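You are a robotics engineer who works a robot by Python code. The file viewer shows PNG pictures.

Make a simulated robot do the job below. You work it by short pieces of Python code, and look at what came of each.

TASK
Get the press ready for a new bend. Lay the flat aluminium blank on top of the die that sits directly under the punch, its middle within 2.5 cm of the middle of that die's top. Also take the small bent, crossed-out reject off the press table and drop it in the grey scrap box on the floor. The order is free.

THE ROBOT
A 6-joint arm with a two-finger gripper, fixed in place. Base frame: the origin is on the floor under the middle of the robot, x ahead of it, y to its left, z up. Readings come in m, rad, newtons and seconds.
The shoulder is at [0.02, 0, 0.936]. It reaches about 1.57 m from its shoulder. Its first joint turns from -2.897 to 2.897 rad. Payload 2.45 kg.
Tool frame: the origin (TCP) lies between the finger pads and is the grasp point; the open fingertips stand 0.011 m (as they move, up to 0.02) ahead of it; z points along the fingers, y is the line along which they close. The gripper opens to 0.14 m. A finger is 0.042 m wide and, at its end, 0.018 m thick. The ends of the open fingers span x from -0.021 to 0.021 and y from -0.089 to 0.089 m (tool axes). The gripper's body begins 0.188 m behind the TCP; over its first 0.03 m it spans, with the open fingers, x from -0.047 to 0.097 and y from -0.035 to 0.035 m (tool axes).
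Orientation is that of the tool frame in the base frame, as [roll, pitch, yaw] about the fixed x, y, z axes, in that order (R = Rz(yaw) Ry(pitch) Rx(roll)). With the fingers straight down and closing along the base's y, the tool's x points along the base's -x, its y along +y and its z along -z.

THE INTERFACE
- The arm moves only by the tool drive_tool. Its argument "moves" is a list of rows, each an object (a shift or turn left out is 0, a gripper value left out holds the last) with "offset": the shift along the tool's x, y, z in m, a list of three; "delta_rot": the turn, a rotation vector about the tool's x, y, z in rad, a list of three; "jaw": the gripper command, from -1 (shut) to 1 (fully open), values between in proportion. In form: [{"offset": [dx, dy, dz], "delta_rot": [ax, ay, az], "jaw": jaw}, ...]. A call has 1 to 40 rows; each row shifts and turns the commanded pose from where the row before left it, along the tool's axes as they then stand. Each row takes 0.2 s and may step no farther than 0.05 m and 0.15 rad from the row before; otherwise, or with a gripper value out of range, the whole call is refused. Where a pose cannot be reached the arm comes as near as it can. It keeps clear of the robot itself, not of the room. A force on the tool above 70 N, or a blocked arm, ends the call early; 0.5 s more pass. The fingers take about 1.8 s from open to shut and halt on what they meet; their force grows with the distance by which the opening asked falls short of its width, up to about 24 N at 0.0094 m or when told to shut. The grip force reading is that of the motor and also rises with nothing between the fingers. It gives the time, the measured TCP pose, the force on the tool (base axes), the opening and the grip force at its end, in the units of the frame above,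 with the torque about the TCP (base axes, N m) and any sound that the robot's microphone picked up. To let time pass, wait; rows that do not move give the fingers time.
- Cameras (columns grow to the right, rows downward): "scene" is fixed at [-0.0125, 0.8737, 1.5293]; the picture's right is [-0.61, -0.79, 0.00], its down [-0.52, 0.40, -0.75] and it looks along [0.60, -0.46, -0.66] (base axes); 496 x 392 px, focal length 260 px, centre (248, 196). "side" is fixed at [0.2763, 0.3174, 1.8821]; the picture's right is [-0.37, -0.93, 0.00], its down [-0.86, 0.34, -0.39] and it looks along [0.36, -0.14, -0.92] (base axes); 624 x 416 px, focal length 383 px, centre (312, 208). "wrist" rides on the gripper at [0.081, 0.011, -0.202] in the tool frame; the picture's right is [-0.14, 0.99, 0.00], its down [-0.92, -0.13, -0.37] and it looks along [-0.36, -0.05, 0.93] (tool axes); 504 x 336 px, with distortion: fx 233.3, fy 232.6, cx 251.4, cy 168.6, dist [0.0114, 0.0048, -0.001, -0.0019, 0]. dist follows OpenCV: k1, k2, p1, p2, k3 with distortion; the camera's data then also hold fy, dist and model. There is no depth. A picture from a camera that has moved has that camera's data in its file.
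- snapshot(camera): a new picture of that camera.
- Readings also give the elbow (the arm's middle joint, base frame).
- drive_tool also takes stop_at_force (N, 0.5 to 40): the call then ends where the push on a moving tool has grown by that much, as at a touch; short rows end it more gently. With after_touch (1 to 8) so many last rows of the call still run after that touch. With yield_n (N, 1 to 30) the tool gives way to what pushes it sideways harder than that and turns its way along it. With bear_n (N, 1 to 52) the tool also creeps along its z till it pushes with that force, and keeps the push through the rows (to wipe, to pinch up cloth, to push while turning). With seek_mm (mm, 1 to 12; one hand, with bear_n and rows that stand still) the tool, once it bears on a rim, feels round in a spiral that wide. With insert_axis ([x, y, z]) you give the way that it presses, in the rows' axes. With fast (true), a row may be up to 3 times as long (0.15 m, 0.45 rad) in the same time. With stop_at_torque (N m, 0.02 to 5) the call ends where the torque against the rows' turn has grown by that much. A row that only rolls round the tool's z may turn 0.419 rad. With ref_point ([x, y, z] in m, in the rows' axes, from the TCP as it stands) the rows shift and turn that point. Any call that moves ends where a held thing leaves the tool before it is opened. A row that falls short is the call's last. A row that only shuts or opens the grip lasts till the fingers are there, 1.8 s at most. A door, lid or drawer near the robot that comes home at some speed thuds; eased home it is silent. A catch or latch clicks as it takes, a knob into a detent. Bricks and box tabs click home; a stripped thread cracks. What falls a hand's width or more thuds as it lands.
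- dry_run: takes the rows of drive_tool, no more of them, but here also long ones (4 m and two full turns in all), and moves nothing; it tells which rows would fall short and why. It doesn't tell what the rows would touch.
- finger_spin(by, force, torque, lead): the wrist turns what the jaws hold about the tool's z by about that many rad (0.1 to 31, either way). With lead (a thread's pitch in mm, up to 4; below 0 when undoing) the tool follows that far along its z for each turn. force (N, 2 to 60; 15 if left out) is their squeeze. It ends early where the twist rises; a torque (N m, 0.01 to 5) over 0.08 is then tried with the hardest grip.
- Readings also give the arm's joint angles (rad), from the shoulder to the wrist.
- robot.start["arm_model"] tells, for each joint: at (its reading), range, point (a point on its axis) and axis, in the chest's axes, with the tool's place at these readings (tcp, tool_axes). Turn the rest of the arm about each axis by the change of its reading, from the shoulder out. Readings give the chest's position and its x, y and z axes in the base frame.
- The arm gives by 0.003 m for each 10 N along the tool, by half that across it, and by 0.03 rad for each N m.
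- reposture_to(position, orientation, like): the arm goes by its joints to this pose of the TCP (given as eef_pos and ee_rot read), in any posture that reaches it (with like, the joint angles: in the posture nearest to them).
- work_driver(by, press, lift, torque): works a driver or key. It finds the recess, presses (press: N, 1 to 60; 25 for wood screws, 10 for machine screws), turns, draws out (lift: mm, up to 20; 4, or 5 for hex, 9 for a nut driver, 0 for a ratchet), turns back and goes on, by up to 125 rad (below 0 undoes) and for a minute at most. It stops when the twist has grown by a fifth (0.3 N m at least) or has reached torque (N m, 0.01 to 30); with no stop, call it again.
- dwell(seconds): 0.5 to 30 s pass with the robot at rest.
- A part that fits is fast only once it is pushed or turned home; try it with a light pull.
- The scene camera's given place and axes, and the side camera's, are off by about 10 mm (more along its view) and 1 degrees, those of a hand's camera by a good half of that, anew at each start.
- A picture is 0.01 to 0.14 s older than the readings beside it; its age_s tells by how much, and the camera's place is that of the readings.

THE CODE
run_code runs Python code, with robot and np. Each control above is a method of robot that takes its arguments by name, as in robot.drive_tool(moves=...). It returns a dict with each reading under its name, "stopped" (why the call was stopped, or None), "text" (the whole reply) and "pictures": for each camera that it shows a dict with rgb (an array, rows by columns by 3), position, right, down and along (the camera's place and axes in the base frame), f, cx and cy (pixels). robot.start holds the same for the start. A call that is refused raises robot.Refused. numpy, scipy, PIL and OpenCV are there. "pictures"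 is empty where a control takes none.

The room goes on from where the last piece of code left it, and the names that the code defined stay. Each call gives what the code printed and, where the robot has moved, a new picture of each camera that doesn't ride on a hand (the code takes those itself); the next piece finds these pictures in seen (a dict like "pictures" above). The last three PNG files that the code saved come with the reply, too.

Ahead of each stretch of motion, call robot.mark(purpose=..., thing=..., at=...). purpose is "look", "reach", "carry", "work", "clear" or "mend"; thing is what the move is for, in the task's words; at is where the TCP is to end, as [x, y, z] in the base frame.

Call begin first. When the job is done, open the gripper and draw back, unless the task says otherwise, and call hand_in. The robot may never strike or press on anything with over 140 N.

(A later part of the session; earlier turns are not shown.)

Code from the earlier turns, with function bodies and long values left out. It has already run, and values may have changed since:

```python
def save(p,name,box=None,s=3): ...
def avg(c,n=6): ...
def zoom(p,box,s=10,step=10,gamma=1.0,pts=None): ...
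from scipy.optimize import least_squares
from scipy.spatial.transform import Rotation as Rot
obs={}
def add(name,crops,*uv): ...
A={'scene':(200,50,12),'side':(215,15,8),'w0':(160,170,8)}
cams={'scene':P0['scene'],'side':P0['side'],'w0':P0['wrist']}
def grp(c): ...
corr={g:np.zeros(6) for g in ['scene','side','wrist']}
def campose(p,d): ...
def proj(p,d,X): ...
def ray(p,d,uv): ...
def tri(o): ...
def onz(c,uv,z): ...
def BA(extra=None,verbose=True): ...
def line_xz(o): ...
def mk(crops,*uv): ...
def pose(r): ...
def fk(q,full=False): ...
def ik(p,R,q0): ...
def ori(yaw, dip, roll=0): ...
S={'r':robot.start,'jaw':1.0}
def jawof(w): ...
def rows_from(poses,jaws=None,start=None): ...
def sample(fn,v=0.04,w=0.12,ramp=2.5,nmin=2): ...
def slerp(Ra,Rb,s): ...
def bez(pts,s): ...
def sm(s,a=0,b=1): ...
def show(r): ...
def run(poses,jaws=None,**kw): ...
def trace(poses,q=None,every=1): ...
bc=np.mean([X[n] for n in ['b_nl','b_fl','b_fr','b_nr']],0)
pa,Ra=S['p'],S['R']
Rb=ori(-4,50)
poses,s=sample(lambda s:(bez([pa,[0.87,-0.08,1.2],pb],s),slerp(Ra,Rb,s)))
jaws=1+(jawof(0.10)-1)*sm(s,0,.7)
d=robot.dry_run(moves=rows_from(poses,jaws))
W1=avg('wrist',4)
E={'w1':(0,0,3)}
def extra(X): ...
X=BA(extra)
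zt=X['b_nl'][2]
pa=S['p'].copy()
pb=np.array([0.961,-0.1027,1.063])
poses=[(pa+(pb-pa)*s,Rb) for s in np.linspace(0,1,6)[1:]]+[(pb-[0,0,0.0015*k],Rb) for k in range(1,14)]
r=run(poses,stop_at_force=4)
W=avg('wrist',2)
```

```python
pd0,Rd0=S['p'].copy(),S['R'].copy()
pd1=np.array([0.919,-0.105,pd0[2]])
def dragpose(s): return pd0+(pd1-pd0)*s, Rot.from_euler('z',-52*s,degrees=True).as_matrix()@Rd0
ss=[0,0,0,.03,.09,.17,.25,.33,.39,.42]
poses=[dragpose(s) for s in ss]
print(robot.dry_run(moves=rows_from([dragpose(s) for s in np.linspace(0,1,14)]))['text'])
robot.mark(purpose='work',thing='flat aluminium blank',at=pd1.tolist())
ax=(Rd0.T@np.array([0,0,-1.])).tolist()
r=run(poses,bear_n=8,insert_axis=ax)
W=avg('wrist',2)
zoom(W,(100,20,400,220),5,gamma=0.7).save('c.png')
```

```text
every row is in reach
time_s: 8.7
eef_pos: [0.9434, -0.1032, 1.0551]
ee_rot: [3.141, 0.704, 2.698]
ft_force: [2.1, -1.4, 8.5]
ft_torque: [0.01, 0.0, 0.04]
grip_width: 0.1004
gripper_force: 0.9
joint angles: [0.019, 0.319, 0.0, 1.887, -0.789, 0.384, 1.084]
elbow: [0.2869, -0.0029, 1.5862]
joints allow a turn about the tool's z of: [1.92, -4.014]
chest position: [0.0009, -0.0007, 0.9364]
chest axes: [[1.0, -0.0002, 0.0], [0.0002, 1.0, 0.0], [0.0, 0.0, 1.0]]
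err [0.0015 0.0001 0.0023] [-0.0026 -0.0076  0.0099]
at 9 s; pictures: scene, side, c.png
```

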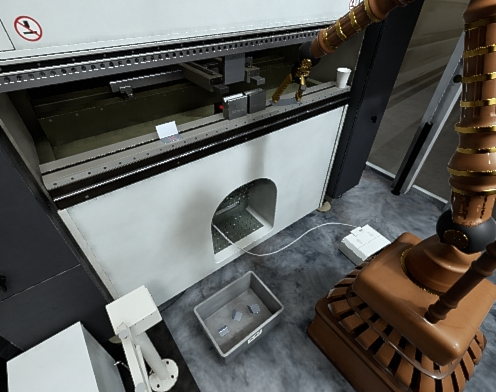

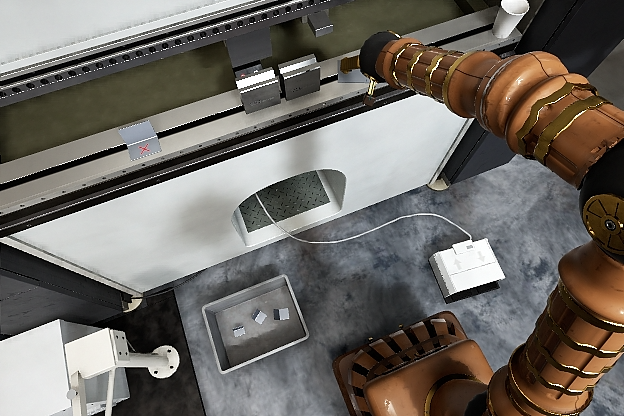

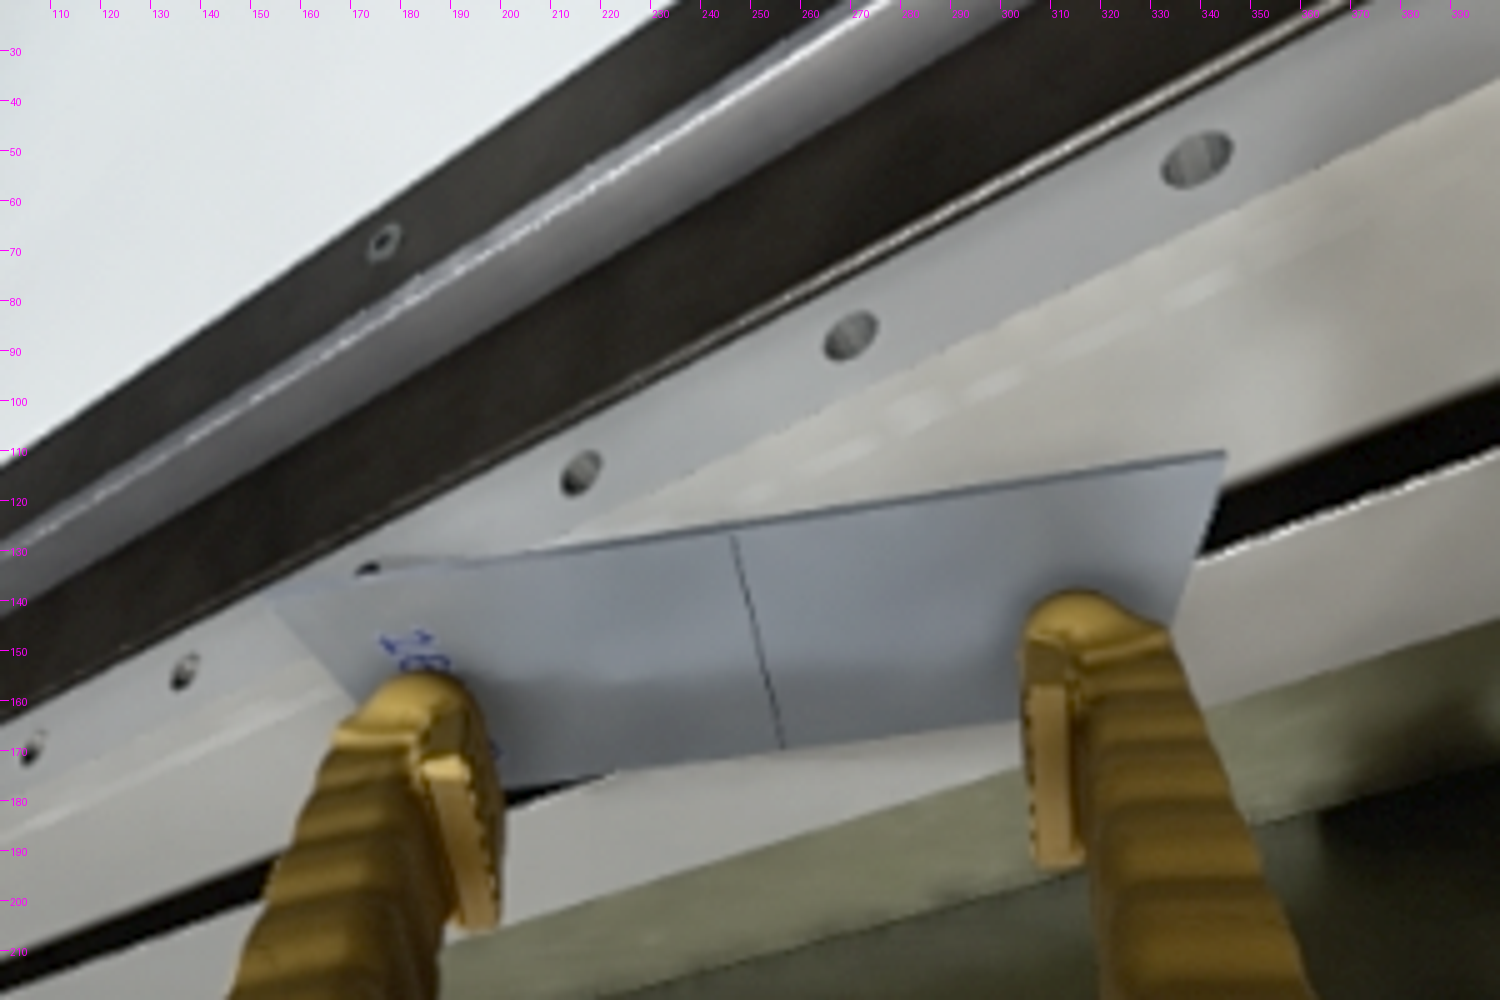

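```python
ss=[.45,.51,.59,.67,.75,.83,.91,.97,1.0]
poses=[dragpose(s) for s in ss]
r=run(poses,bear_n=8,insert_axis=ax)
W2=avg('wrist',3);cams['w2']=W2
zoom(W2,(100,20,400,220),5,gamma=0.9).save('c.png')
zoom(seen['scene'],(240,40,340,130),12,gamma=0.7).save('a.png')
```

```text
time_s: 10.8
eef_pos: [0.9192, -0.1054, 1.0539]
ee_rot: [-3.139, 0.699, 2.168]
ft_force: [-0.3, -1.8, 7.7]
ft_torque: [-0.04, 0.04, 0.06]
grip_width: 0.1004
gripper_force: 0.2
joint angles: [-0.084, 0.38, 0.0, 1.787, -0.89, 0.805, 1.641]
elbow: [0.3261, 0.0266, 1.5683]
joints allow a turn about the tool's z of: [1.222, -4.538]
chest position: [0.001, -0.0007, 0.9364]
chest axes: [[1.0, -0.0002, 0.0], [0.0002, 1.0, 0.0], [0.0, 0.0, 1.0]]
err [ 0.0002 -0.0004  0.0011] [-0.0033 -0.0004  0.0043]
at 11 s; pictures: scene, side, c.png, a.png
```

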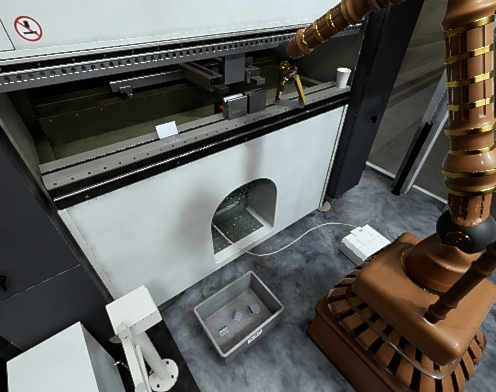

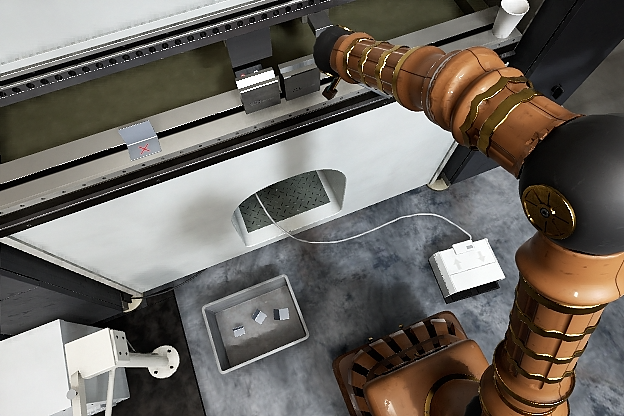

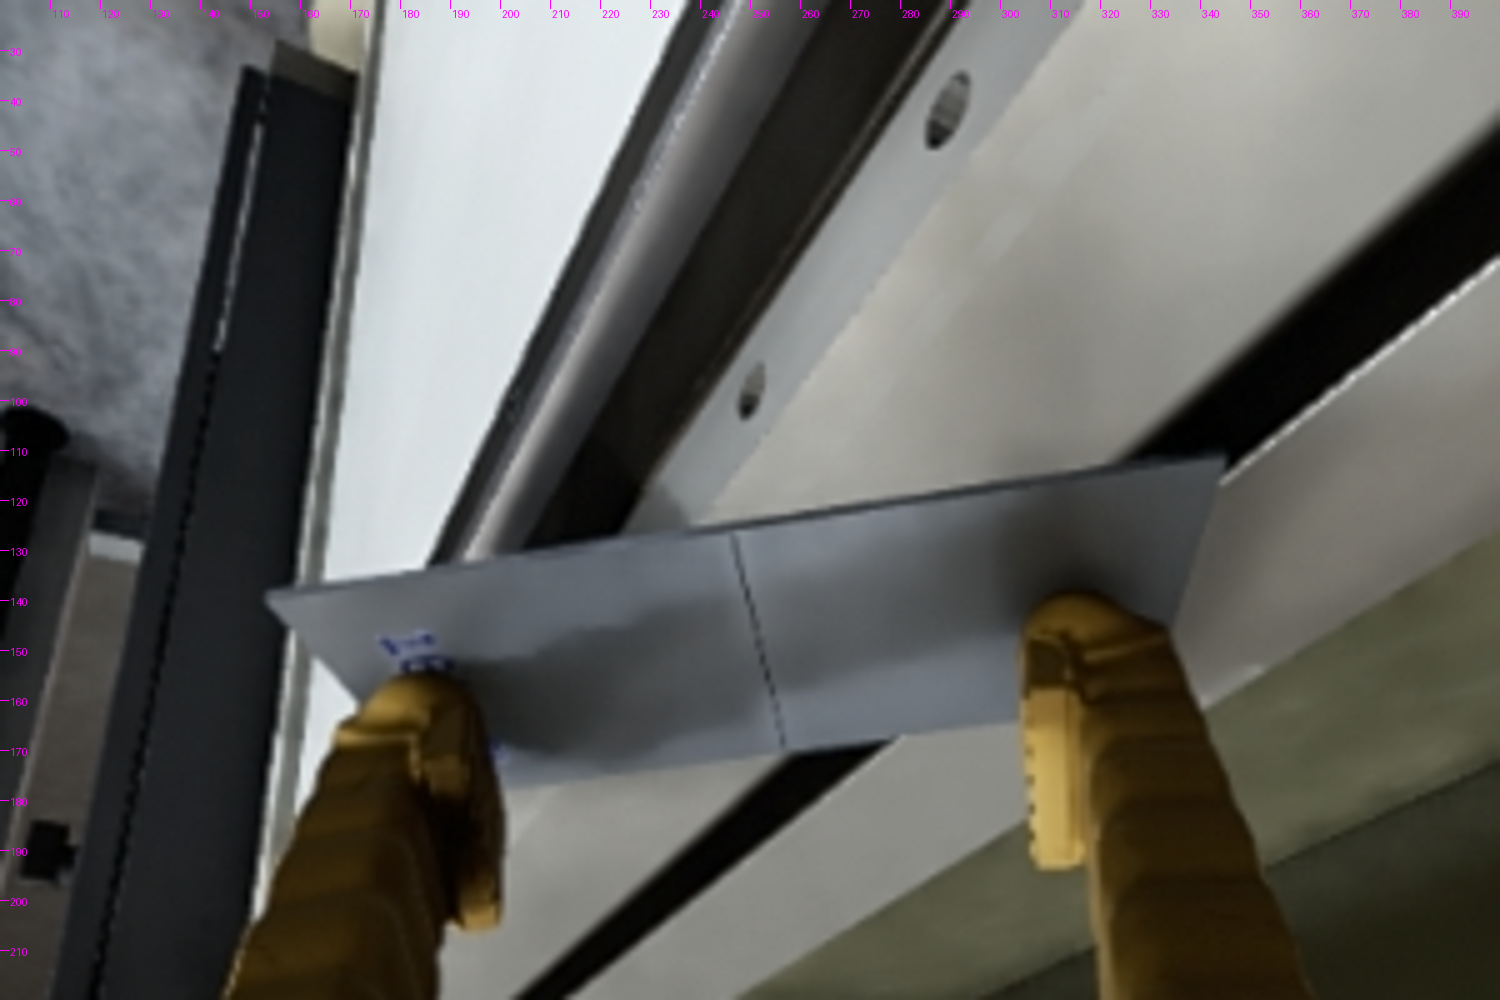

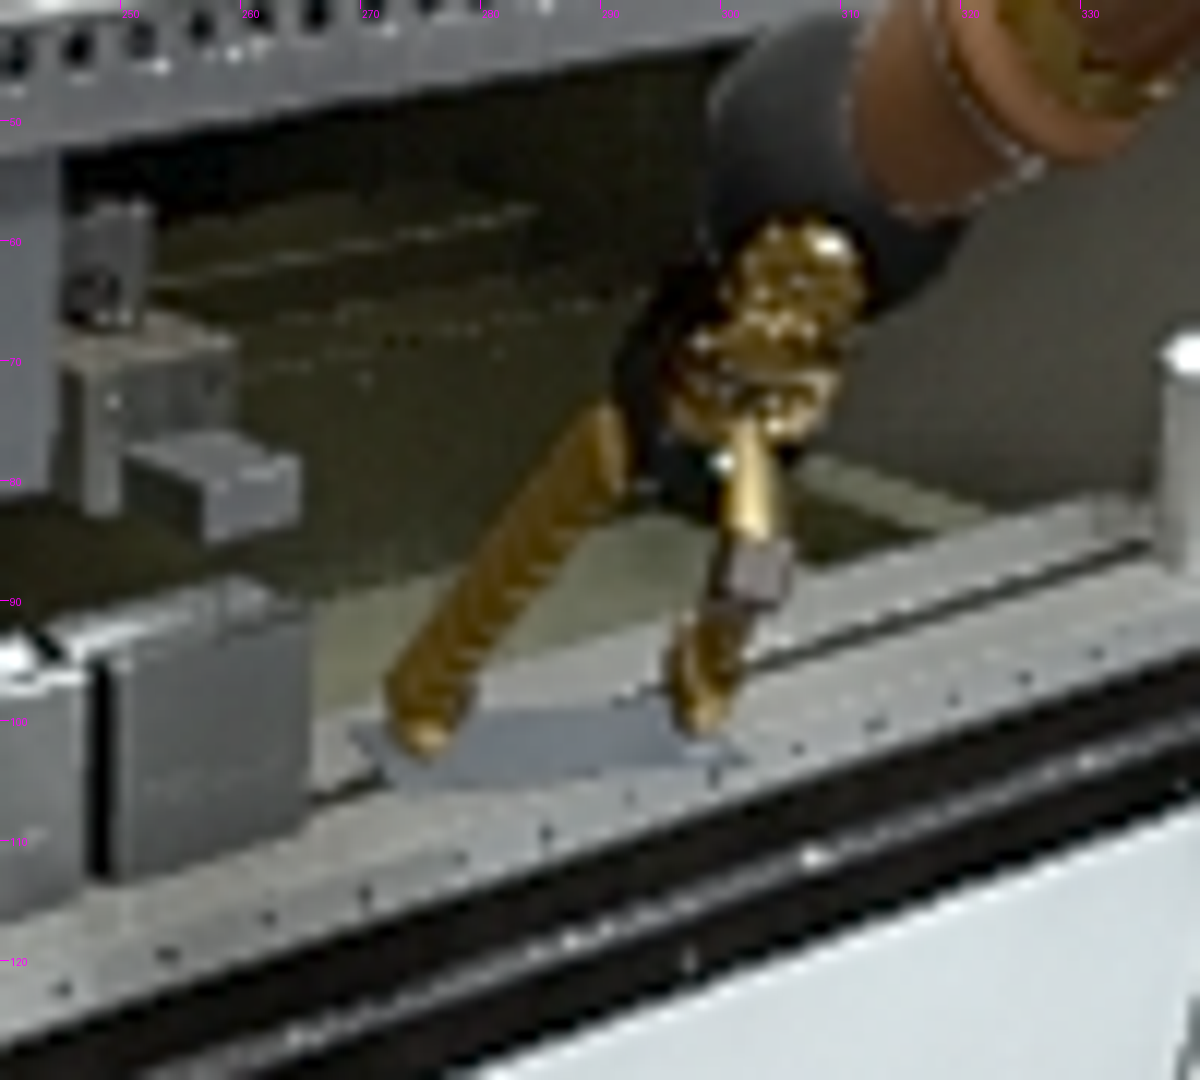

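```python
def wz(c,crop,uvs,z): return np.array([onz(c,(crop[0]+u/crop[2],crop[1]+v/crop[2]),z) for u,v in uvs])
for z in (1.032,1.034):
    Q=wz('w2',(100,20,5),[(266,599),(1226,460),(733,532),(785,749)],z);print(Q,np.linalg.norm(Q[0]-Q[1]),np.linalg.norm(Q[2]-Q[3]),np.degrees(np.arctan2(*(Q[1]-Q[0])[[1,0]])),(Q[2]+Q[3])/2)
    print('edge',wz('w2',(100,20,5),[(700,520),(850,322),(1085,5)],z-.002))
    print('slot',wz('w2',(100,20,5),[(1120,462),(1228,484)],z-.002))
```

```text
[[ 0.8323 -0.1192  1.032 ]
 [ 0.9626 -0.0262  1.032 ]
 [ 0.8974 -0.0727  1.032 ]
 [ 0.9437 -0.1365  1.032 ]] 0.1601999802410361 0.0788979581795591 35.517057411770914 [ 0.9206 -0.1046  1.032 ]
edge [[ 0.8921 -0.0742  1.03  ]
 [ 0.8927 -0.0289  1.03  ]
 [ 0.8929  0.0172  1.03  ]]
slot [[ 0.9487 -0.035   1.03  ]
 [ 0.9702 -0.0317  1.03  ]]
[[ 0.832  -0.1163  1.034 ]
 [ 0.9603 -0.0248  1.034 ]
 [ 0.8961 -0.0706  1.034 ]
 [ 0.9417 -0.1333  1.034 ]] 0.15757749841923632 0.07760639459264922 35.517057411770935 [ 0.9189 -0.102   1.034 ]
edge [[ 0.891  -0.0721  1.032 ]
 [ 0.8915 -0.0275  1.032 ]
 [ 0.8917  0.0179  1.032 ]]
slot [[ 0.9466 -0.0335  1.032 ]
 [ 0.9677 -0.0302  1.032 ]]
at 11 s; pictures: none, as the robot has not moved
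```

```python
E1=(140,0,7)
print('rail top/front edges',line_xz({'w1':(140+800/7,196/7),'w2':(100+640/5,20+305/5)}), line_xz({'w1':(140+800/7,62/7),'w0':(120+800/6,125+222/6)}))
def ikpos(p,qw,q0):
    q=np.array(q0,float);q[4:]=qw
    def f(x):
        q[[0,1,3]]=x;return fk(q)[0]-p
    s=least_squares(f,q[[0,1,3]].copy());q[[0,1,3]]=s.x;return q.copy()
def handpts(w):
    pts=[]
    for sy in(-1,1):
        for t in np.linspace(0,1,14):
            z=0.02-0.208*t;yi=(w/2)*(1-t)+0.008*t
            for x in(-.021,0,.021):
                for y in(yi,yi+.022): pts.append([x,sy*y,z])
    for x in(-.047,0,.05,.1):
        for y in(-.04,.04):
            for z in(-.185,-.22): pts.append([x,y,z])
    for a in np.linspace(0,6.28,12):
        for z in (-.27,-.32): pts.append([.06*np.cos(a),.06*np.sin(a),z])
    return np.array(pts)
def boxd(Pw,lo,hi):
    d=np.maximum(np.array(lo)-Pw,Pw-np.array(hi));o=np.linalg.norm(np.maximum(d,0),axis=1)+np.minimum(d.max(1),0);return o.min()
OB={'table':([.892,-.7,0],[1.03,1.1,1.030]),'rail':([.872,-.7,0],[1.03,1.1,.988]),'dies':([.934,.042,1.03],[.984,.259,1.121]),'punch':([.945,.158,1.181],[.975,.259,1.3]),'beam':([.90,-.7,1.298],[1.1,1.1,2.5])}
def clear(p,R,w): 
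    Pw=handpts(w)@R.T+p;return {k:round(float(boxd(Pw,*v)),3) for k,v in OB.items()}
bc=np.array([.9205,-.1048,1.031]);Rbl=Rot.from_euler('z',35.5,degrees=True).as_matrix()
def blankd(p,R,w): return round(float(boxd((handpts(w)@R.T+p-bc)@Rbl,[-.08,-.04,-.001],[.08,.04,.001])),3)
pg=bc+Rbl@[-.069,.009,0];Rg=ori(28,0,90);ppre=pg-0.05*Rg[:,2]
qa=ik(S['p'],S['R'],S['r']['joint angles']);qb=ik(ppre,Rg,[.48,.52,0,2.23,-1.04,-1.37,1.9]);print(qa,qb,pg,ppre)
pa=S['p'].copy()
ctrl=[pa,pa+[0,0,.05],[.85,-.13,1.13],ppre-0.045*Rg[:,2]+[0,0,.01],ppre]
def fn(s):
    p=bez(ctrl,s);u=sm(s,0.03,1.0);q=ikpos(p,qa[4:]+(qb[4:]-qa[4:])*u,qa+(qb-qa)*u);return p,fk(q)[1]
poses,s=sample(fn,v=0.02,w=0.12)
ws=0.10+(0.032-0.10)*sm(s,.12,.55)
q=qa
for (p,R),w,si in zip(poses,ws,s):
    u=sm(si,.03,1);print(p,round(w,3),ikpos(p,qa[4:]+(qb[4:]-qa[4:])*u,qa+(qb-qa)*u).round(2),blankd(p,R,w),clear(p,R,w))
print(clear(pg,Rg,.032))
print(robot.dry_run(moves=rows_from(poses,[jawof(w) for w in ws])))
```

```text
rail top/front edges (array([0.8756, 1.004 ]), [0.0, 0.0]) (array([0.8555, 1.0162]), [0.0, 0.0])
[-0.0844  0.3812  0.      1.7881 -0.8851  0.8101  1.6441] [ 0.5453  0.4856  0.      2.3153 -1.0599 -1.3992  1.8664] [ 0.8591 -0.1375  1.031 ] [ 0.815 -0.161  1.031]
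[ 0.9188 -0.1051  1.0566] 0.1 [-0.08  0.38  0.    1.79 -0.89  0.81  1.64] 0.002 {'table': -0.002, 'rail': 0.04, 'dies': 0.056, 'punch': 0.11, 'beam': 0.026}
[ 0.9165 -0.106   1.0678] 0.1 [-0.08  0.36  0.    1.8  -0.89  0.79  1.65] 0.005 {'table': 0.01, 'rail': 0.05, 'dies': 0.062, 'punch': 0.121, 'beam': 0.032}
[ 0.9074 -0.1097  1.0823] 0.097 [-0.05  0.3   0.    1.85 -0.9   0.67  1.66] 0.013 {'table': 0.028, 'rail': 0.06, 'dies': 0.078, 'punch': 0.159, 'beam': 0.046}
[ 0.8976 -0.114   1.0894] 0.085 [-0.02  0.26  0.    1.92 -0.91  0.52  1.67] 0.015 {'table': 0.032, 'rail': 0.062, 'dies': 0.095, 'punch': 0.19, 'beam': 0.064}
[ 0.8877 -0.1185  1.0931] 0.072 [ 0.03  0.22  0.    1.98 -0.92  0.37  1.69] 0.015 {'table': 0.035, 'rail': 0.063, 'dies': 0.11, 'punch': 0.219, 'beam': 0.086}
[ 0.8778 -0.1233  1.0945] 0.06 [ 0.08  0.19  0.    2.04 -0.93  0.21  1.7 ] 0.015 {'table': 0.038, 'rail': 0.063, 'dies': 0.122, 'punch': 0.244, 'beam': 0.11}
[ 0.8678 -0.1282  1.0941] 0.048 [ 0.13  0.16  0.    2.1  -0.95  0.05  1.72] 0.014 {'table': 0.041, 'rail': 0.062, 'dies': 0.132, 'punch': 0.259, 'beam': 0.132}
[ 0.858  -0.1333  1.0923] 0.039 [ 0.19  0.15  0.    2.15 -0.96 -0.12  1.74] 0.013 {'table': 0.045, 'rail': 0.062, 'dies': 0.142, 'punch': 0.271, 'beam': 0.147}
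[ 0.8483 -0.1384  1.089 ] 0.033 [ 0.25  0.16  0.    2.19 -0.97 -0.28  1.75] 0.012 {'table': 0.049, 'rail': 0.062, 'dies': 0.152, 'punch': 0.28, 'beam': 0.161}
[ 0.8391 -0.1435  1.0846] 0.032 [ 0.31  0.17  0.    2.23 -0.98 -0.45  1.77] 0.014 {'table': 0.049, 'rail': 0.062, 'dies': 0.162, 'punch': 0.287, 'beam': 0.174}
[ 0.8305 -0.1484  1.0792] 0.032 [ 0.37  0.19  0.    2.27 -1.   -0.61  1.79] 0.018 {'table': 0.051, 'rail': 0.061, 'dies': 0.171, 'punch': 0.295, 'beam': 0.185}
[ 0.8226 -0.1531  1.0729] 0.032 [ 0.42  0.22  0.    2.29 -1.01 -0.77  1.8 ] 0.018 {'table': 0.054, 'rail': 0.06, 'dies': 0.181, 'punch': 0.304, 'beam': 0.196}
[ 0.8156 -0.1574  1.0658] 0.032 [ 0.47  0.27  0.    2.31 -1.02 -0.92  1.82] 0.02 {'table': 0.057, 'rail': 0.056, 'dies': 0.191, 'punch': 0.313, 'beam': 0.204}
[ 0.8098 -0.1613  1.0579] 0.032 [ 0.5   0.32  0.    2.33 -1.03 -1.06  1.83] 0.024 {'table': 0.059, 'rail': 0.052, 'dies': 0.2, 'punch': 0.323, 'beam': 0.213}
[ 0.8058 -0.1643  1.0492] 0.032 [ 0.53  0.37  0.    2.34 -1.04 -1.2   1.85] 0.027 {'table': 0.061, 'rail': 0.048, 'dies': 0.209, 'punch': 0.331, 'beam': 0.221}
[ 0.8055 -0.1655  1.039 ] 0.032 [ 0.55  0.44  0.    2.33 -1.05 -1.33  1.86] 0.028 {'table': 0.06, 'rail': 0.042, 'dies': 0.214, 'punch': 0.338, 'beam': 0.231}
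[ 0.8117 -0.1627  1.0321] 0.032 [ 0.55  0.48  0.    2.32 -1.06 -1.4   1.87] 0.024 {'table': 0.053, 'rail': 0.033, 'dies': 0.21, 'punch': 0.337, 'beam': 0.236}
[ 0.815 -0.161  1.031] 0.032 [ 0.55  0.49  0.    2.32 -1.06 -1.4   1.87] 0.022 {'table': 0.05, 'rail': 0.03, 'dies': 0.207, 'punch': 0.335, 'beam': 0.236}
{'table': 0.005, 'rail': 0.005, 'dies': 0.166, 'punch': 0.3, 'beam': 0.229}
{'stopped': None, 'text': 'every row is in reach', 'every row is in reach': '', 'pictures': {}}
at 11 s; pictures: scene, side
```

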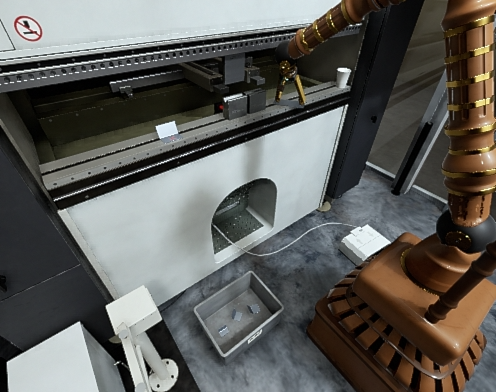

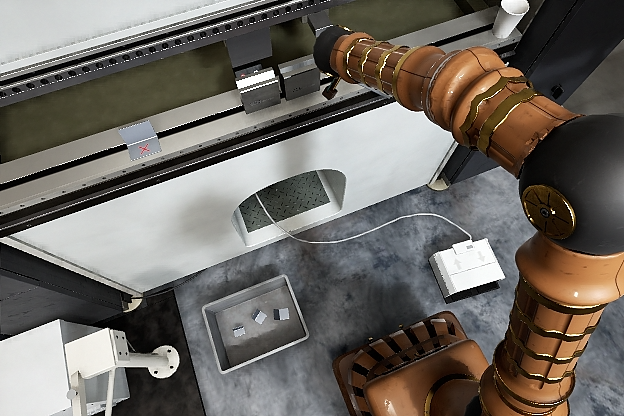

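```python
print('rail',line_xz({'w1':(140+800/7,85/7),'scene':(200+1295/12,50+738/12)}))
ctrl=[pa,pa+[0,0,.07],[.835,-.135,1.16],ppre-0.055*Rg[:,2]+[0,0,.015],ppre]
def fn(s):
    p=bez(ctrl,s);u=sm(s,0.05,0.97);q=ikpos(p,qa[4:]+(qb[4:]-qa[4:])*u,qa+(qb-qa)*u);return p,fk(q)[1]
poses,s=sample(fn,v=0.02,w=0.12)
ws=0.10+(0.034-0.10)*sm(s,.08,.5)
for i,(p,R) in enumerate(poses): print(p,blankd(p,R,ws[max(0,i-3)]),min(clear(p,R,ws[max(0,i-3)]).values()))
assert min(blankd(p,R,ws[max(0,i-3)]) for i,(p,R) in enumerate(poses) if i>2)>0.018
robot.mark(purpose='reach',thing='flat aluminium blank',at=pg.tolist())
r=run(poses,[jawof(w) for w in ws])
W3=avg('wrist',3);cams['w3']=W3
zoom(W3,(0,0,504,336),3,step=20,gamma=0.7).save('c.png')
zoom(seen['side'],(300,20,480,140),8,gamma=0.7).save('b.png')
```

```text
rail (array([0.8799, 0.9747]), [0.0, 0.0])
[ 0.9189 -0.105   1.0566] 0.002 -0.002
[ 0.9174 -0.1056  1.068 ] 0.006 0.01
[ 0.9109 -0.1081  1.0858] 0.02 0.03
[ 0.9001 -0.1126  1.0996] 0.029 0.044
[ 0.8893 -0.1174  1.1071] 0.032 0.051
[ 0.8786 -0.1223  1.1111] 0.033 0.055
[ 0.8681 -0.1273  1.1125] 0.032 0.057
[ 0.8578 -0.1324  1.1118] 0.031 0.059
[ 0.8478 -0.1376  1.1093] 0.03 0.062
[ 0.8382 -0.1427  1.1052] 0.029 0.064
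[ 0.8292 -0.1477  1.0997] 0.029 0.064
[ 0.821  -0.1525  1.093 ] 0.029 0.064
[ 0.8138 -0.157   1.0851] 0.031 0.064
[ 0.8076 -0.161   1.0762] 0.032 0.065
[ 0.8029 -0.1644  1.0661] 0.032 0.061
[ 0.8003 -0.1669  1.0544] 0.032 0.054
[ 0.8036 -0.1665  1.0392] 0.029 0.043
[ 0.8117 -0.1627  1.0322] 0.024 0.033
[ 0.815 -0.161  1.031] 0.023 0.03
time_s: 15.0
eef_pos: [0.8149, -0.1626, 1.0276]
ee_rot: [1.57, -0.003, 2.064]
ft_force: [0.0, 0.0, 1.3]
ft_torque: [0.0, 0.01, 0.03]
grip_width: 0.035
gripper_force: 0.0
joint angles: [0.546, 0.492, 0.0, 2.311, -1.063, -1.405, 1.866]
elbow: [0.3386, -0.1945, 1.5273]
joints allow a turn about the tool's z of: [1.047, -4.887]
chest position: [0.001, -0.0007, 0.9364]
chest axes: [[1.0, -0.0002, -0.0001], [0.0002, 1.0, 0.0], [0.0001, 0.0, 1.0]]
err [-0.0001 -0.0016 -0.0034] [0.003  0.0007 0.0045]
at 15 s; pictures: scene, side, c.png, b.png
```

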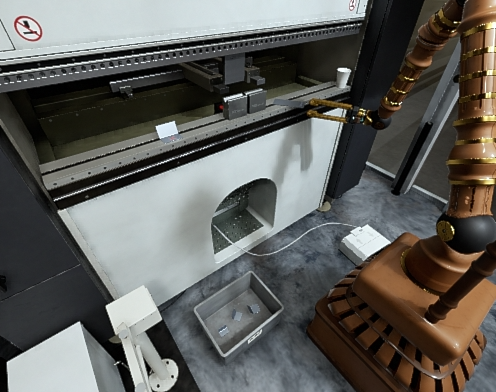

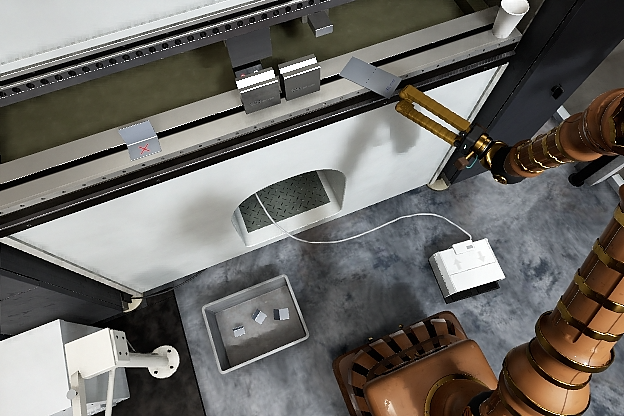

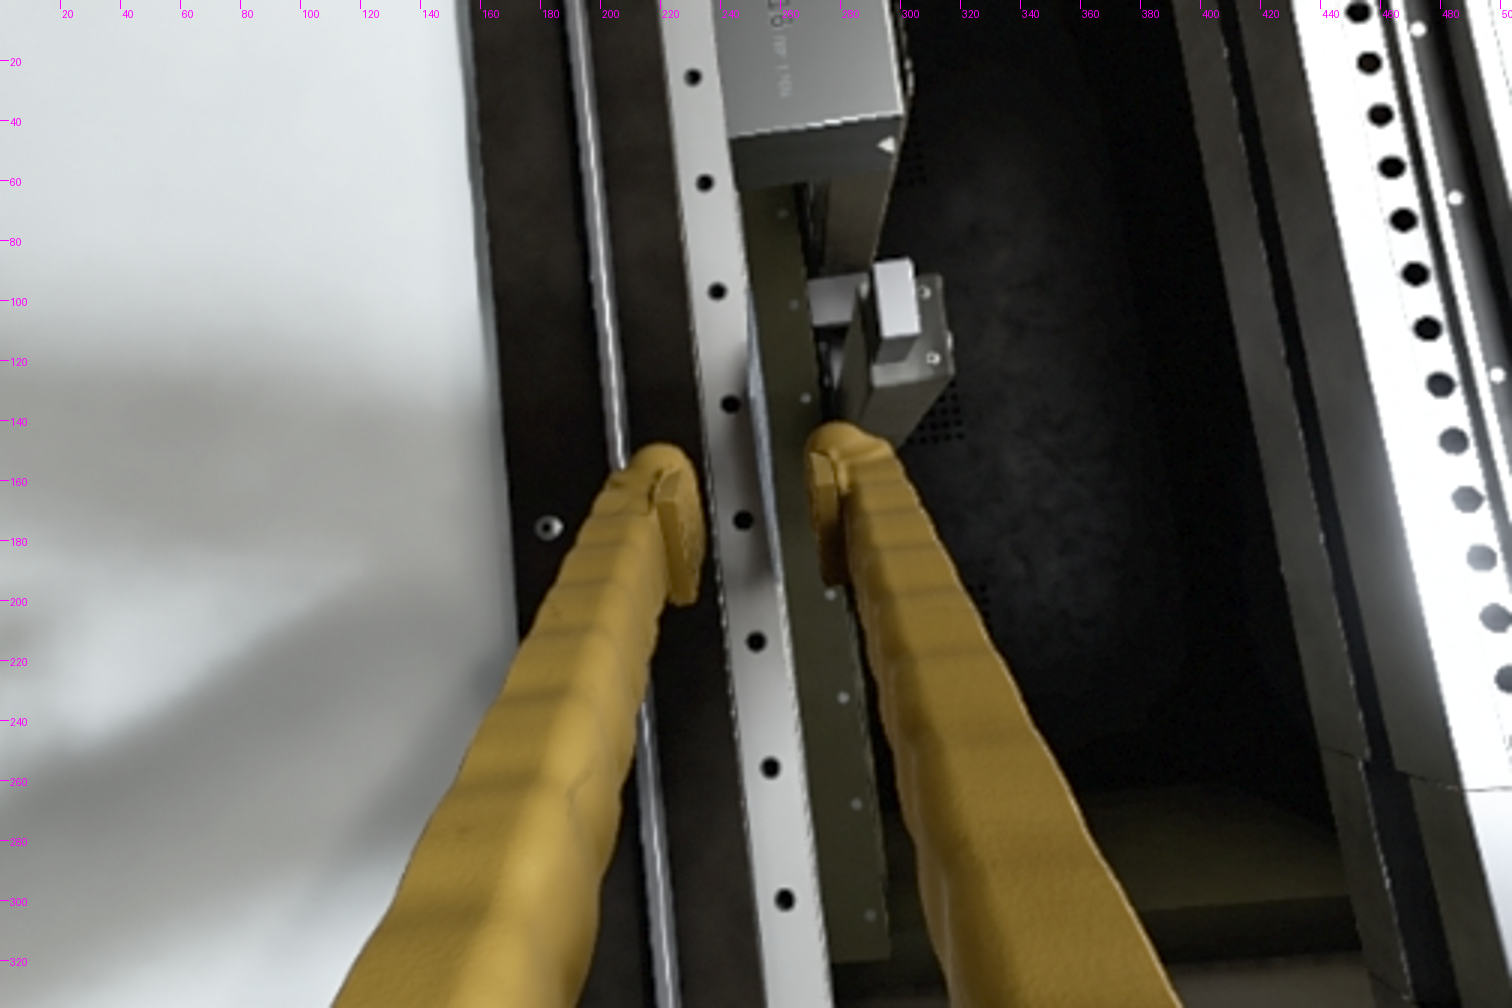

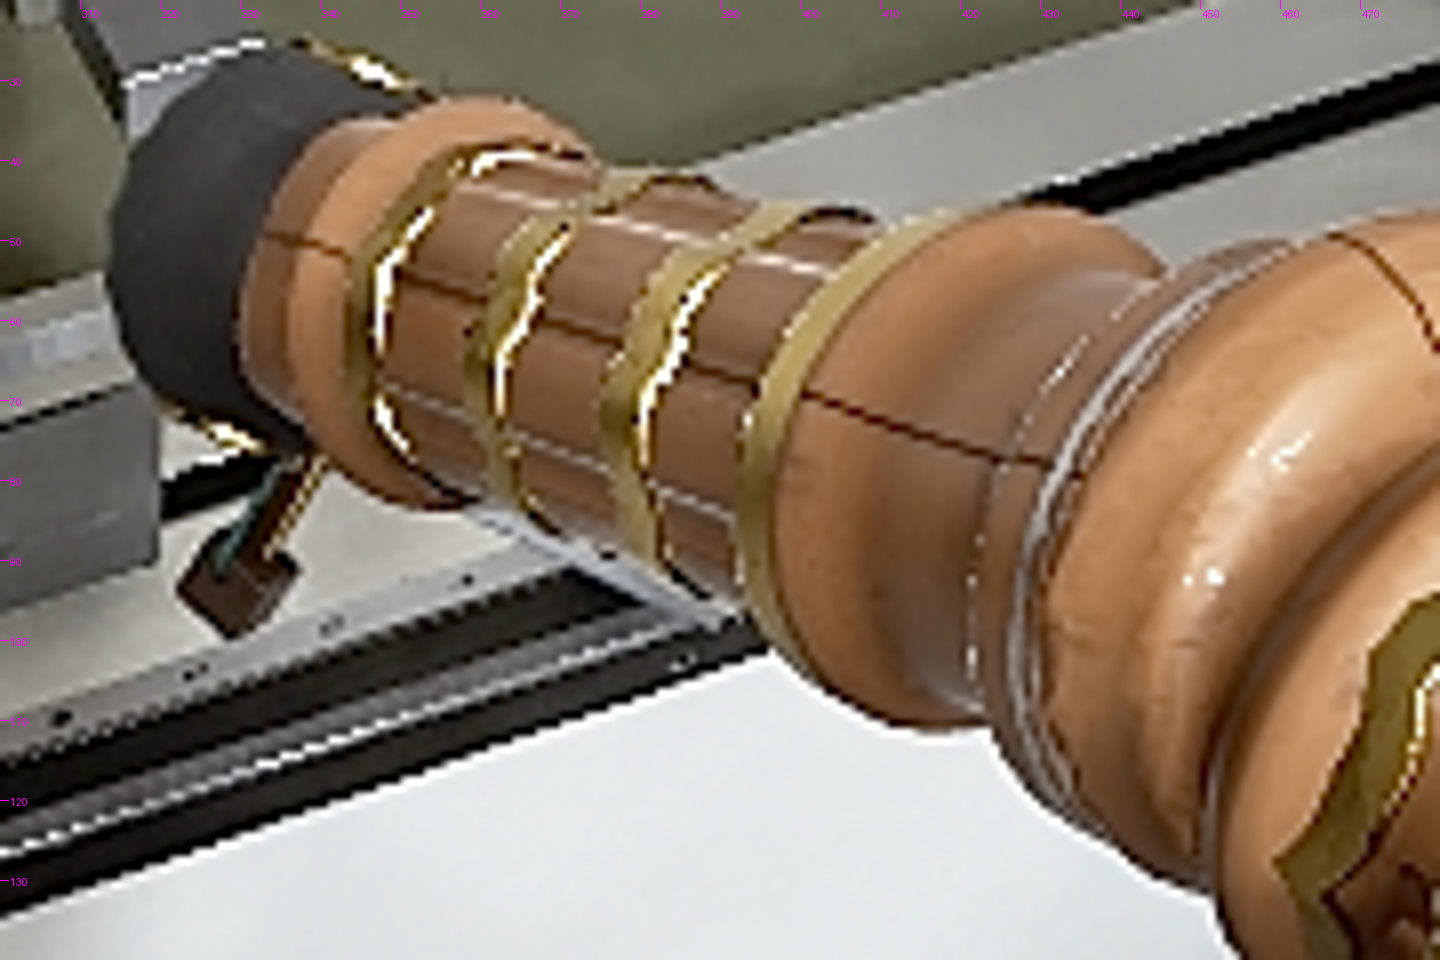

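```python
E3={'w3':(0,0,3)}
add('dR_fbr',E3,(728,138));add('dR_ftr',E3,(903,112));add('dR_btr',E3,(893,170))
add('gauge_tr',E3,(921,333));add('gauge_br',E3,(882,338))
X=BA(extra,verbose=False)
print(corr)
for n in X:
    if n[0] in 'dpg' or n[:2] in('b_','r_'): print(n,X[n],{c:round(float(np.linalg.norm(proj(cams[c],corr[grp(c)],X[n])[0]-obs[n][c])),1) for c in obs[n]})
Sd=avg('side',4)
cor=np.array([[sx*.08,sy*.04,.001] for sx in(-1,0,1) for sy in(-1,1)])@Rbl.T+bc
pm,Rm=pose(S['r'])
tp=np.array([[x,sy*.0175,z] for x in(-.021,.021) for sy in(-1,1) for z in(0,.02)])@Rm.T+pm
zoom(Sd,(325,45,445,130),11,gamma=0.7,pts=proj(Sd,corr['side'],np.r_[cor,tp])).save('b.png')
zoom(W3,(190,80,310,220),8,gamma=0.7,pts=proj(W3,corr['wrist'],np.r_[cor,tp])).save('c.png')
print(W3['position'],pm+Rm@[.081,.011,-.202])
```

```text
{'scene': array([-0.0063, -0.0089, -0.0081,  0.0075, -0.0003, -0.0069]), 'side': array([-0.003 ,  0.0017, -0.0106, -0.0001, -0.0118,  0.0088]), 'wrist': array([-0.0001, -0.0028, -0.0007, -0.0036,  0.0033, -0.0085])}
b_nl [ 0.9226 -0.018   1.0317] {'scene': 0.4, 'side': 0.3, 'w0': 0.2, 'w1': 0.2}
b_fl [ 1.003  -0.0232  1.0313] {'scene': 0.3, 'side': 0.0, 'w0': 0.1}
b_fr [ 0.9915 -0.1813  1.0315] {'scene': 0.4, 'side': 0.2}
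b_nr [ 0.9112 -0.1775  1.0313] {'scene': 0.2, 'side': 0.1, 'w1': 0.0}
dL_fbl [0.9337 0.262  1.0344] {'scene': 0.2, 'side': 0.1}
dL_fbr [0.9335 0.1612 1.0349] {'scene': 0.2, 'side': 0.3, 'w0': 0.2}
dL_ftl [0.935  0.2614 1.121 ] {'scene': 0.3, 'side': 0.2}
dL_ftr [0.9336 0.16   1.1217] {'scene': 0.1, 'side': 0.2, 'w0': 0.1}
dL_btl [0.9825 0.2597 1.1217] {'scene': 0.3, 'side': 0.2}
dL_btr [0.9811 0.1595 1.1226] {'scene': 0.6, 'side': 0.3, 'w0': 0.4}
dR_fbl [0.9342 0.1446 1.0334] {'scene': 0.5, 'side': 0.1, 'w0': 0.2}
dR_fbr [0.9346 0.045  1.0308] {'scene': 0.7, 'side': 0.1, 'w0': 0.2, 'w1': 0.2, 'w3': 0.2}
dR_ftl [0.9361 0.1443 1.1194] {'scene': 0.5, 'side': 0.2, 'w0': 0.1}
dR_ftr [0.9345 0.0442 1.1206] {'scene': 0.2, 'side': 0.2, 'w0': 0.3, 'w1': 0.2, 'w3': 0.5}
dR_btl [0.982  0.1443 1.1216] {'scene': 0.3, 'side': 0.3, 'w0': 0.2}
p_l [0.9583 0.2613 1.1813] {'scene': 0.1, 'side': 0.0}
p_r [0.9583 0.1605 1.1812] {'scene': 0.3, 'side': 0.2, 'w0': 0.0}
gauge_tr [ 1.0397 -0.035   1.1367] {'scene': 0.4, 'side': 0.3, 'w0': 0.1, 'w3': 0.1}
gauge_br [ 1.0404 -0.0355  1.1122] {'scene': 0.2, 'side': 0.6, 'w0': 0.1, 'w3': 0.4}
r_tl [0.9787 0.5819 1.0776] {'scene': 0.6, 'side': 0.3, 'w0': 0.5}
r_tr [0.9775 0.501  1.0791] {'scene': 0.3, 'side': 0.3, 'w0': 0.2}
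r_bl [0.9593 0.5831 1.0318] {'scene': 0.3, 'side': 0.4, 'w0': 0.3}
r_br [0.9596 0.5026 1.031 ] {'scene': 0.2, 'side': 0.3, 'w0': 0.2}
r_fl [0.9106 0.5829 1.031 ] {'scene': 0.4, 'side': 0.0, 'w0': 0.2}
r_fr [0.9108 0.5017 1.0306] {'scene': 0.4, 'side': 0.2, 'w0': 0.1}
r_x [0.9331 0.5426 1.0319] {'scene': 0.4, 'side': 0.1, 'w0': 0.1}
pedal [ 0.4972 -0.546   0.1354] {'scene': 0.3, 'side': 0.0, 'w0': 0.2}
dR_btr [0.9821 0.0443 1.1211] {'w1': 0.3, 'w0': 0.2, 'w3': 0.7}
[ 0.5997 -0.1865  1.0375] [ 0.5986 -0.1869  1.0387]
at 15 s; pictures: b.png, c.png
```

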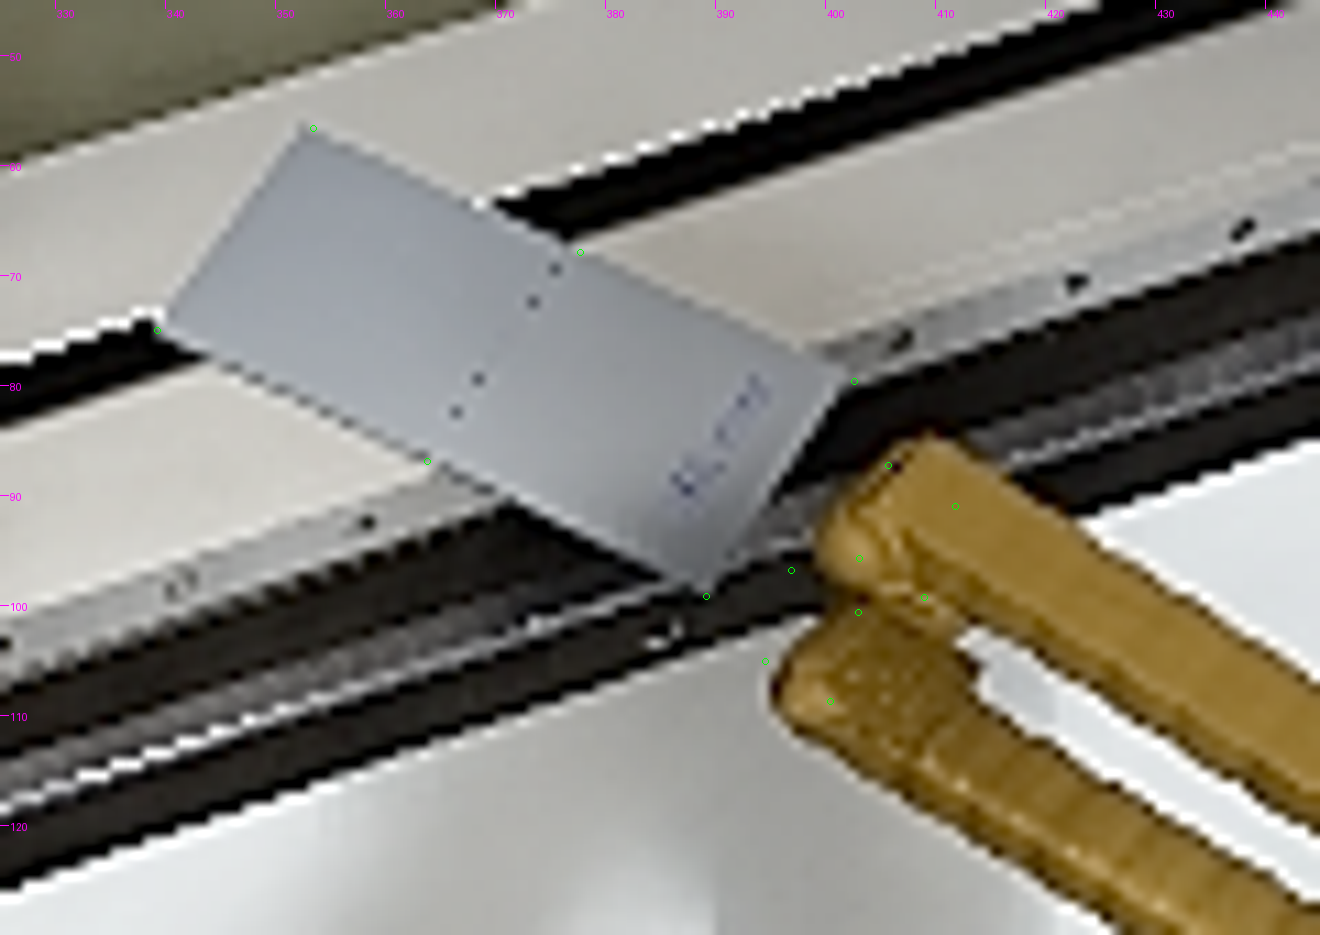

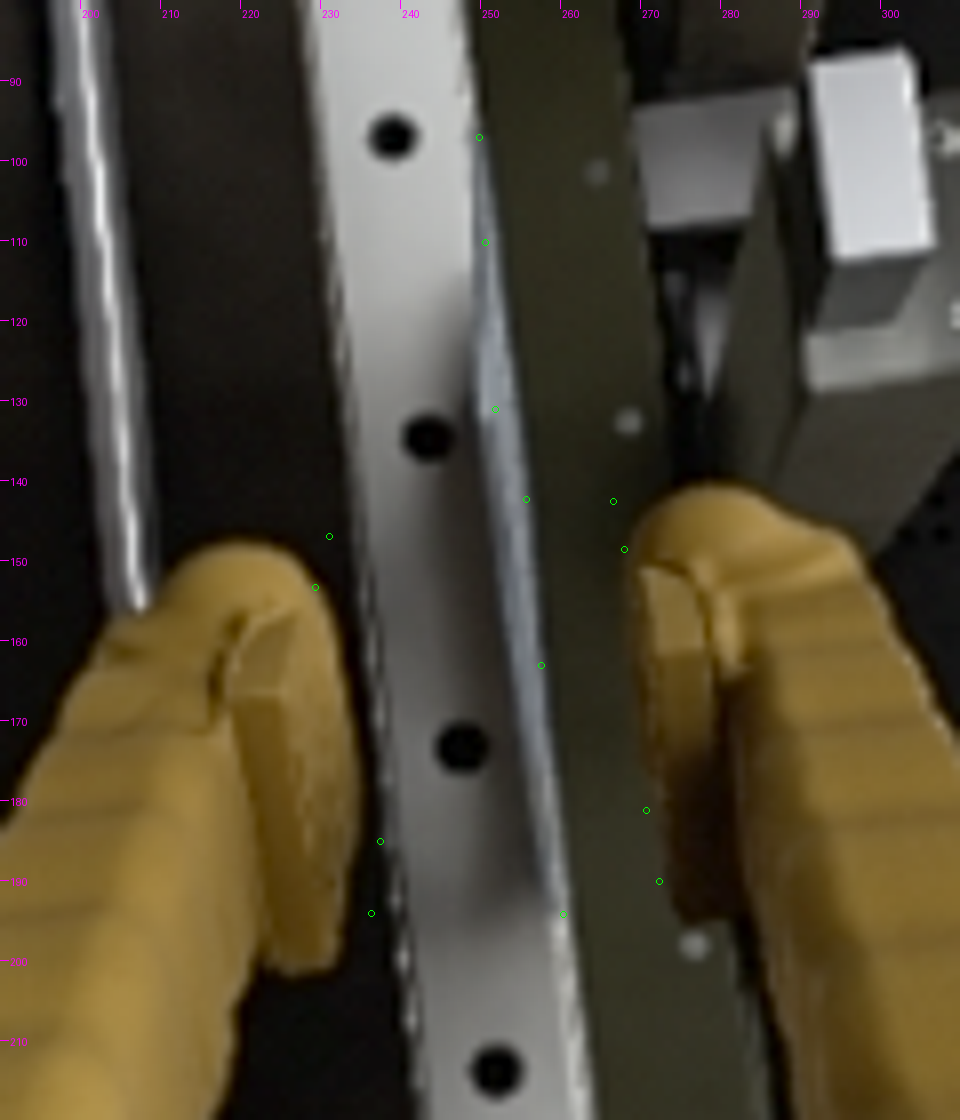

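```python
def sync(): S['p'],S['R']=pose(S['r'])
sync()
bc=np.array([.9205,-.1030,1.0305])
pg=bc+Rbl@[-.068,.008,0.0008]
pa,Ra=S['p'].copy(),S['R'].copy()
poses,s=sample(lambda s:(pa+(pg-pa)*s,slerp(Ra,Rg,s)),v=0.014)
r=run(poses)
assert not r['stopped'] and np.linalg.norm(r['ft_force'])<4
dz=pg[2]-r['eef_pos'][2];print('dz',dz)
assert abs(dz)<0.002
r=run([poses[-1]],[-1])
W4=avg('wrist',3);Sd=avg('side',3)
zoom(W4,(170,70,330,230),6,gamma=0.7).save('c.png')
zoom(Sd,(325,45,445,130),11,gamma=0.7).save('b.png')
```

```text
time_s: 16.8
eef_pos: [0.8619, -0.136, 1.0324]
ee_rot: [1.567, 0.007, 2.056]
ft_force: [0.1, 0.4, -0.3]
ft_torque: [0.0, -0.01, 0.01]
grip_width: 0.035
gripper_force: 0.0
joint angles: [0.469, 0.504, 0.0, 2.26, -0.986, -1.361, 1.876]
elbow: [0.3618, -0.171, 1.5244]
joints allow a turn about the tool's z of: [1.047, -4.887]
chest position: [0.001, -0.0007, 0.9364]
chest axes: [[1.0, -0.0002, -0.0001], [0.0002, 1.0, 0.0], [0.0001, 0.0, 1.0]]
err [ 0.0014 -0.      0.0011] [-0.0044 -0.0066 -0.0035]
dz -0.001100000000000101
time_s: 18.2
eef_pos: [0.862, -0.136, 1.0319]
ee_rot: [1.567, 0.007, 2.056]
ft_force: [0.3, -0.1, 0.5]
mean force: [0.01, 0.28, -0.15]
ft_torque: [0.01, 0.0, -0.03]
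grip_width: 0.0019
gripper_force: 19.6
joint angles: [0.469, 0.504, 0.0, 2.26, -0.986, -1.361, 1.876]
elbow: [0.3618, -0.171, 1.5244]
joints allow a turn about the tool's z of: [1.047, -4.887]
chest position: [0.001, -0.0007, 0.9364]
chest axes: [[1.0, -0.0002, -0.0001], [0.0002, 1.0, 0.0], [0.0001, 0.0, 1.0]]
err [ 0.0015 -0.      0.0006] [-0.0044 -0.0066 -0.0035]
at 18 s; pictures: scene, side, c.png, b.png
```

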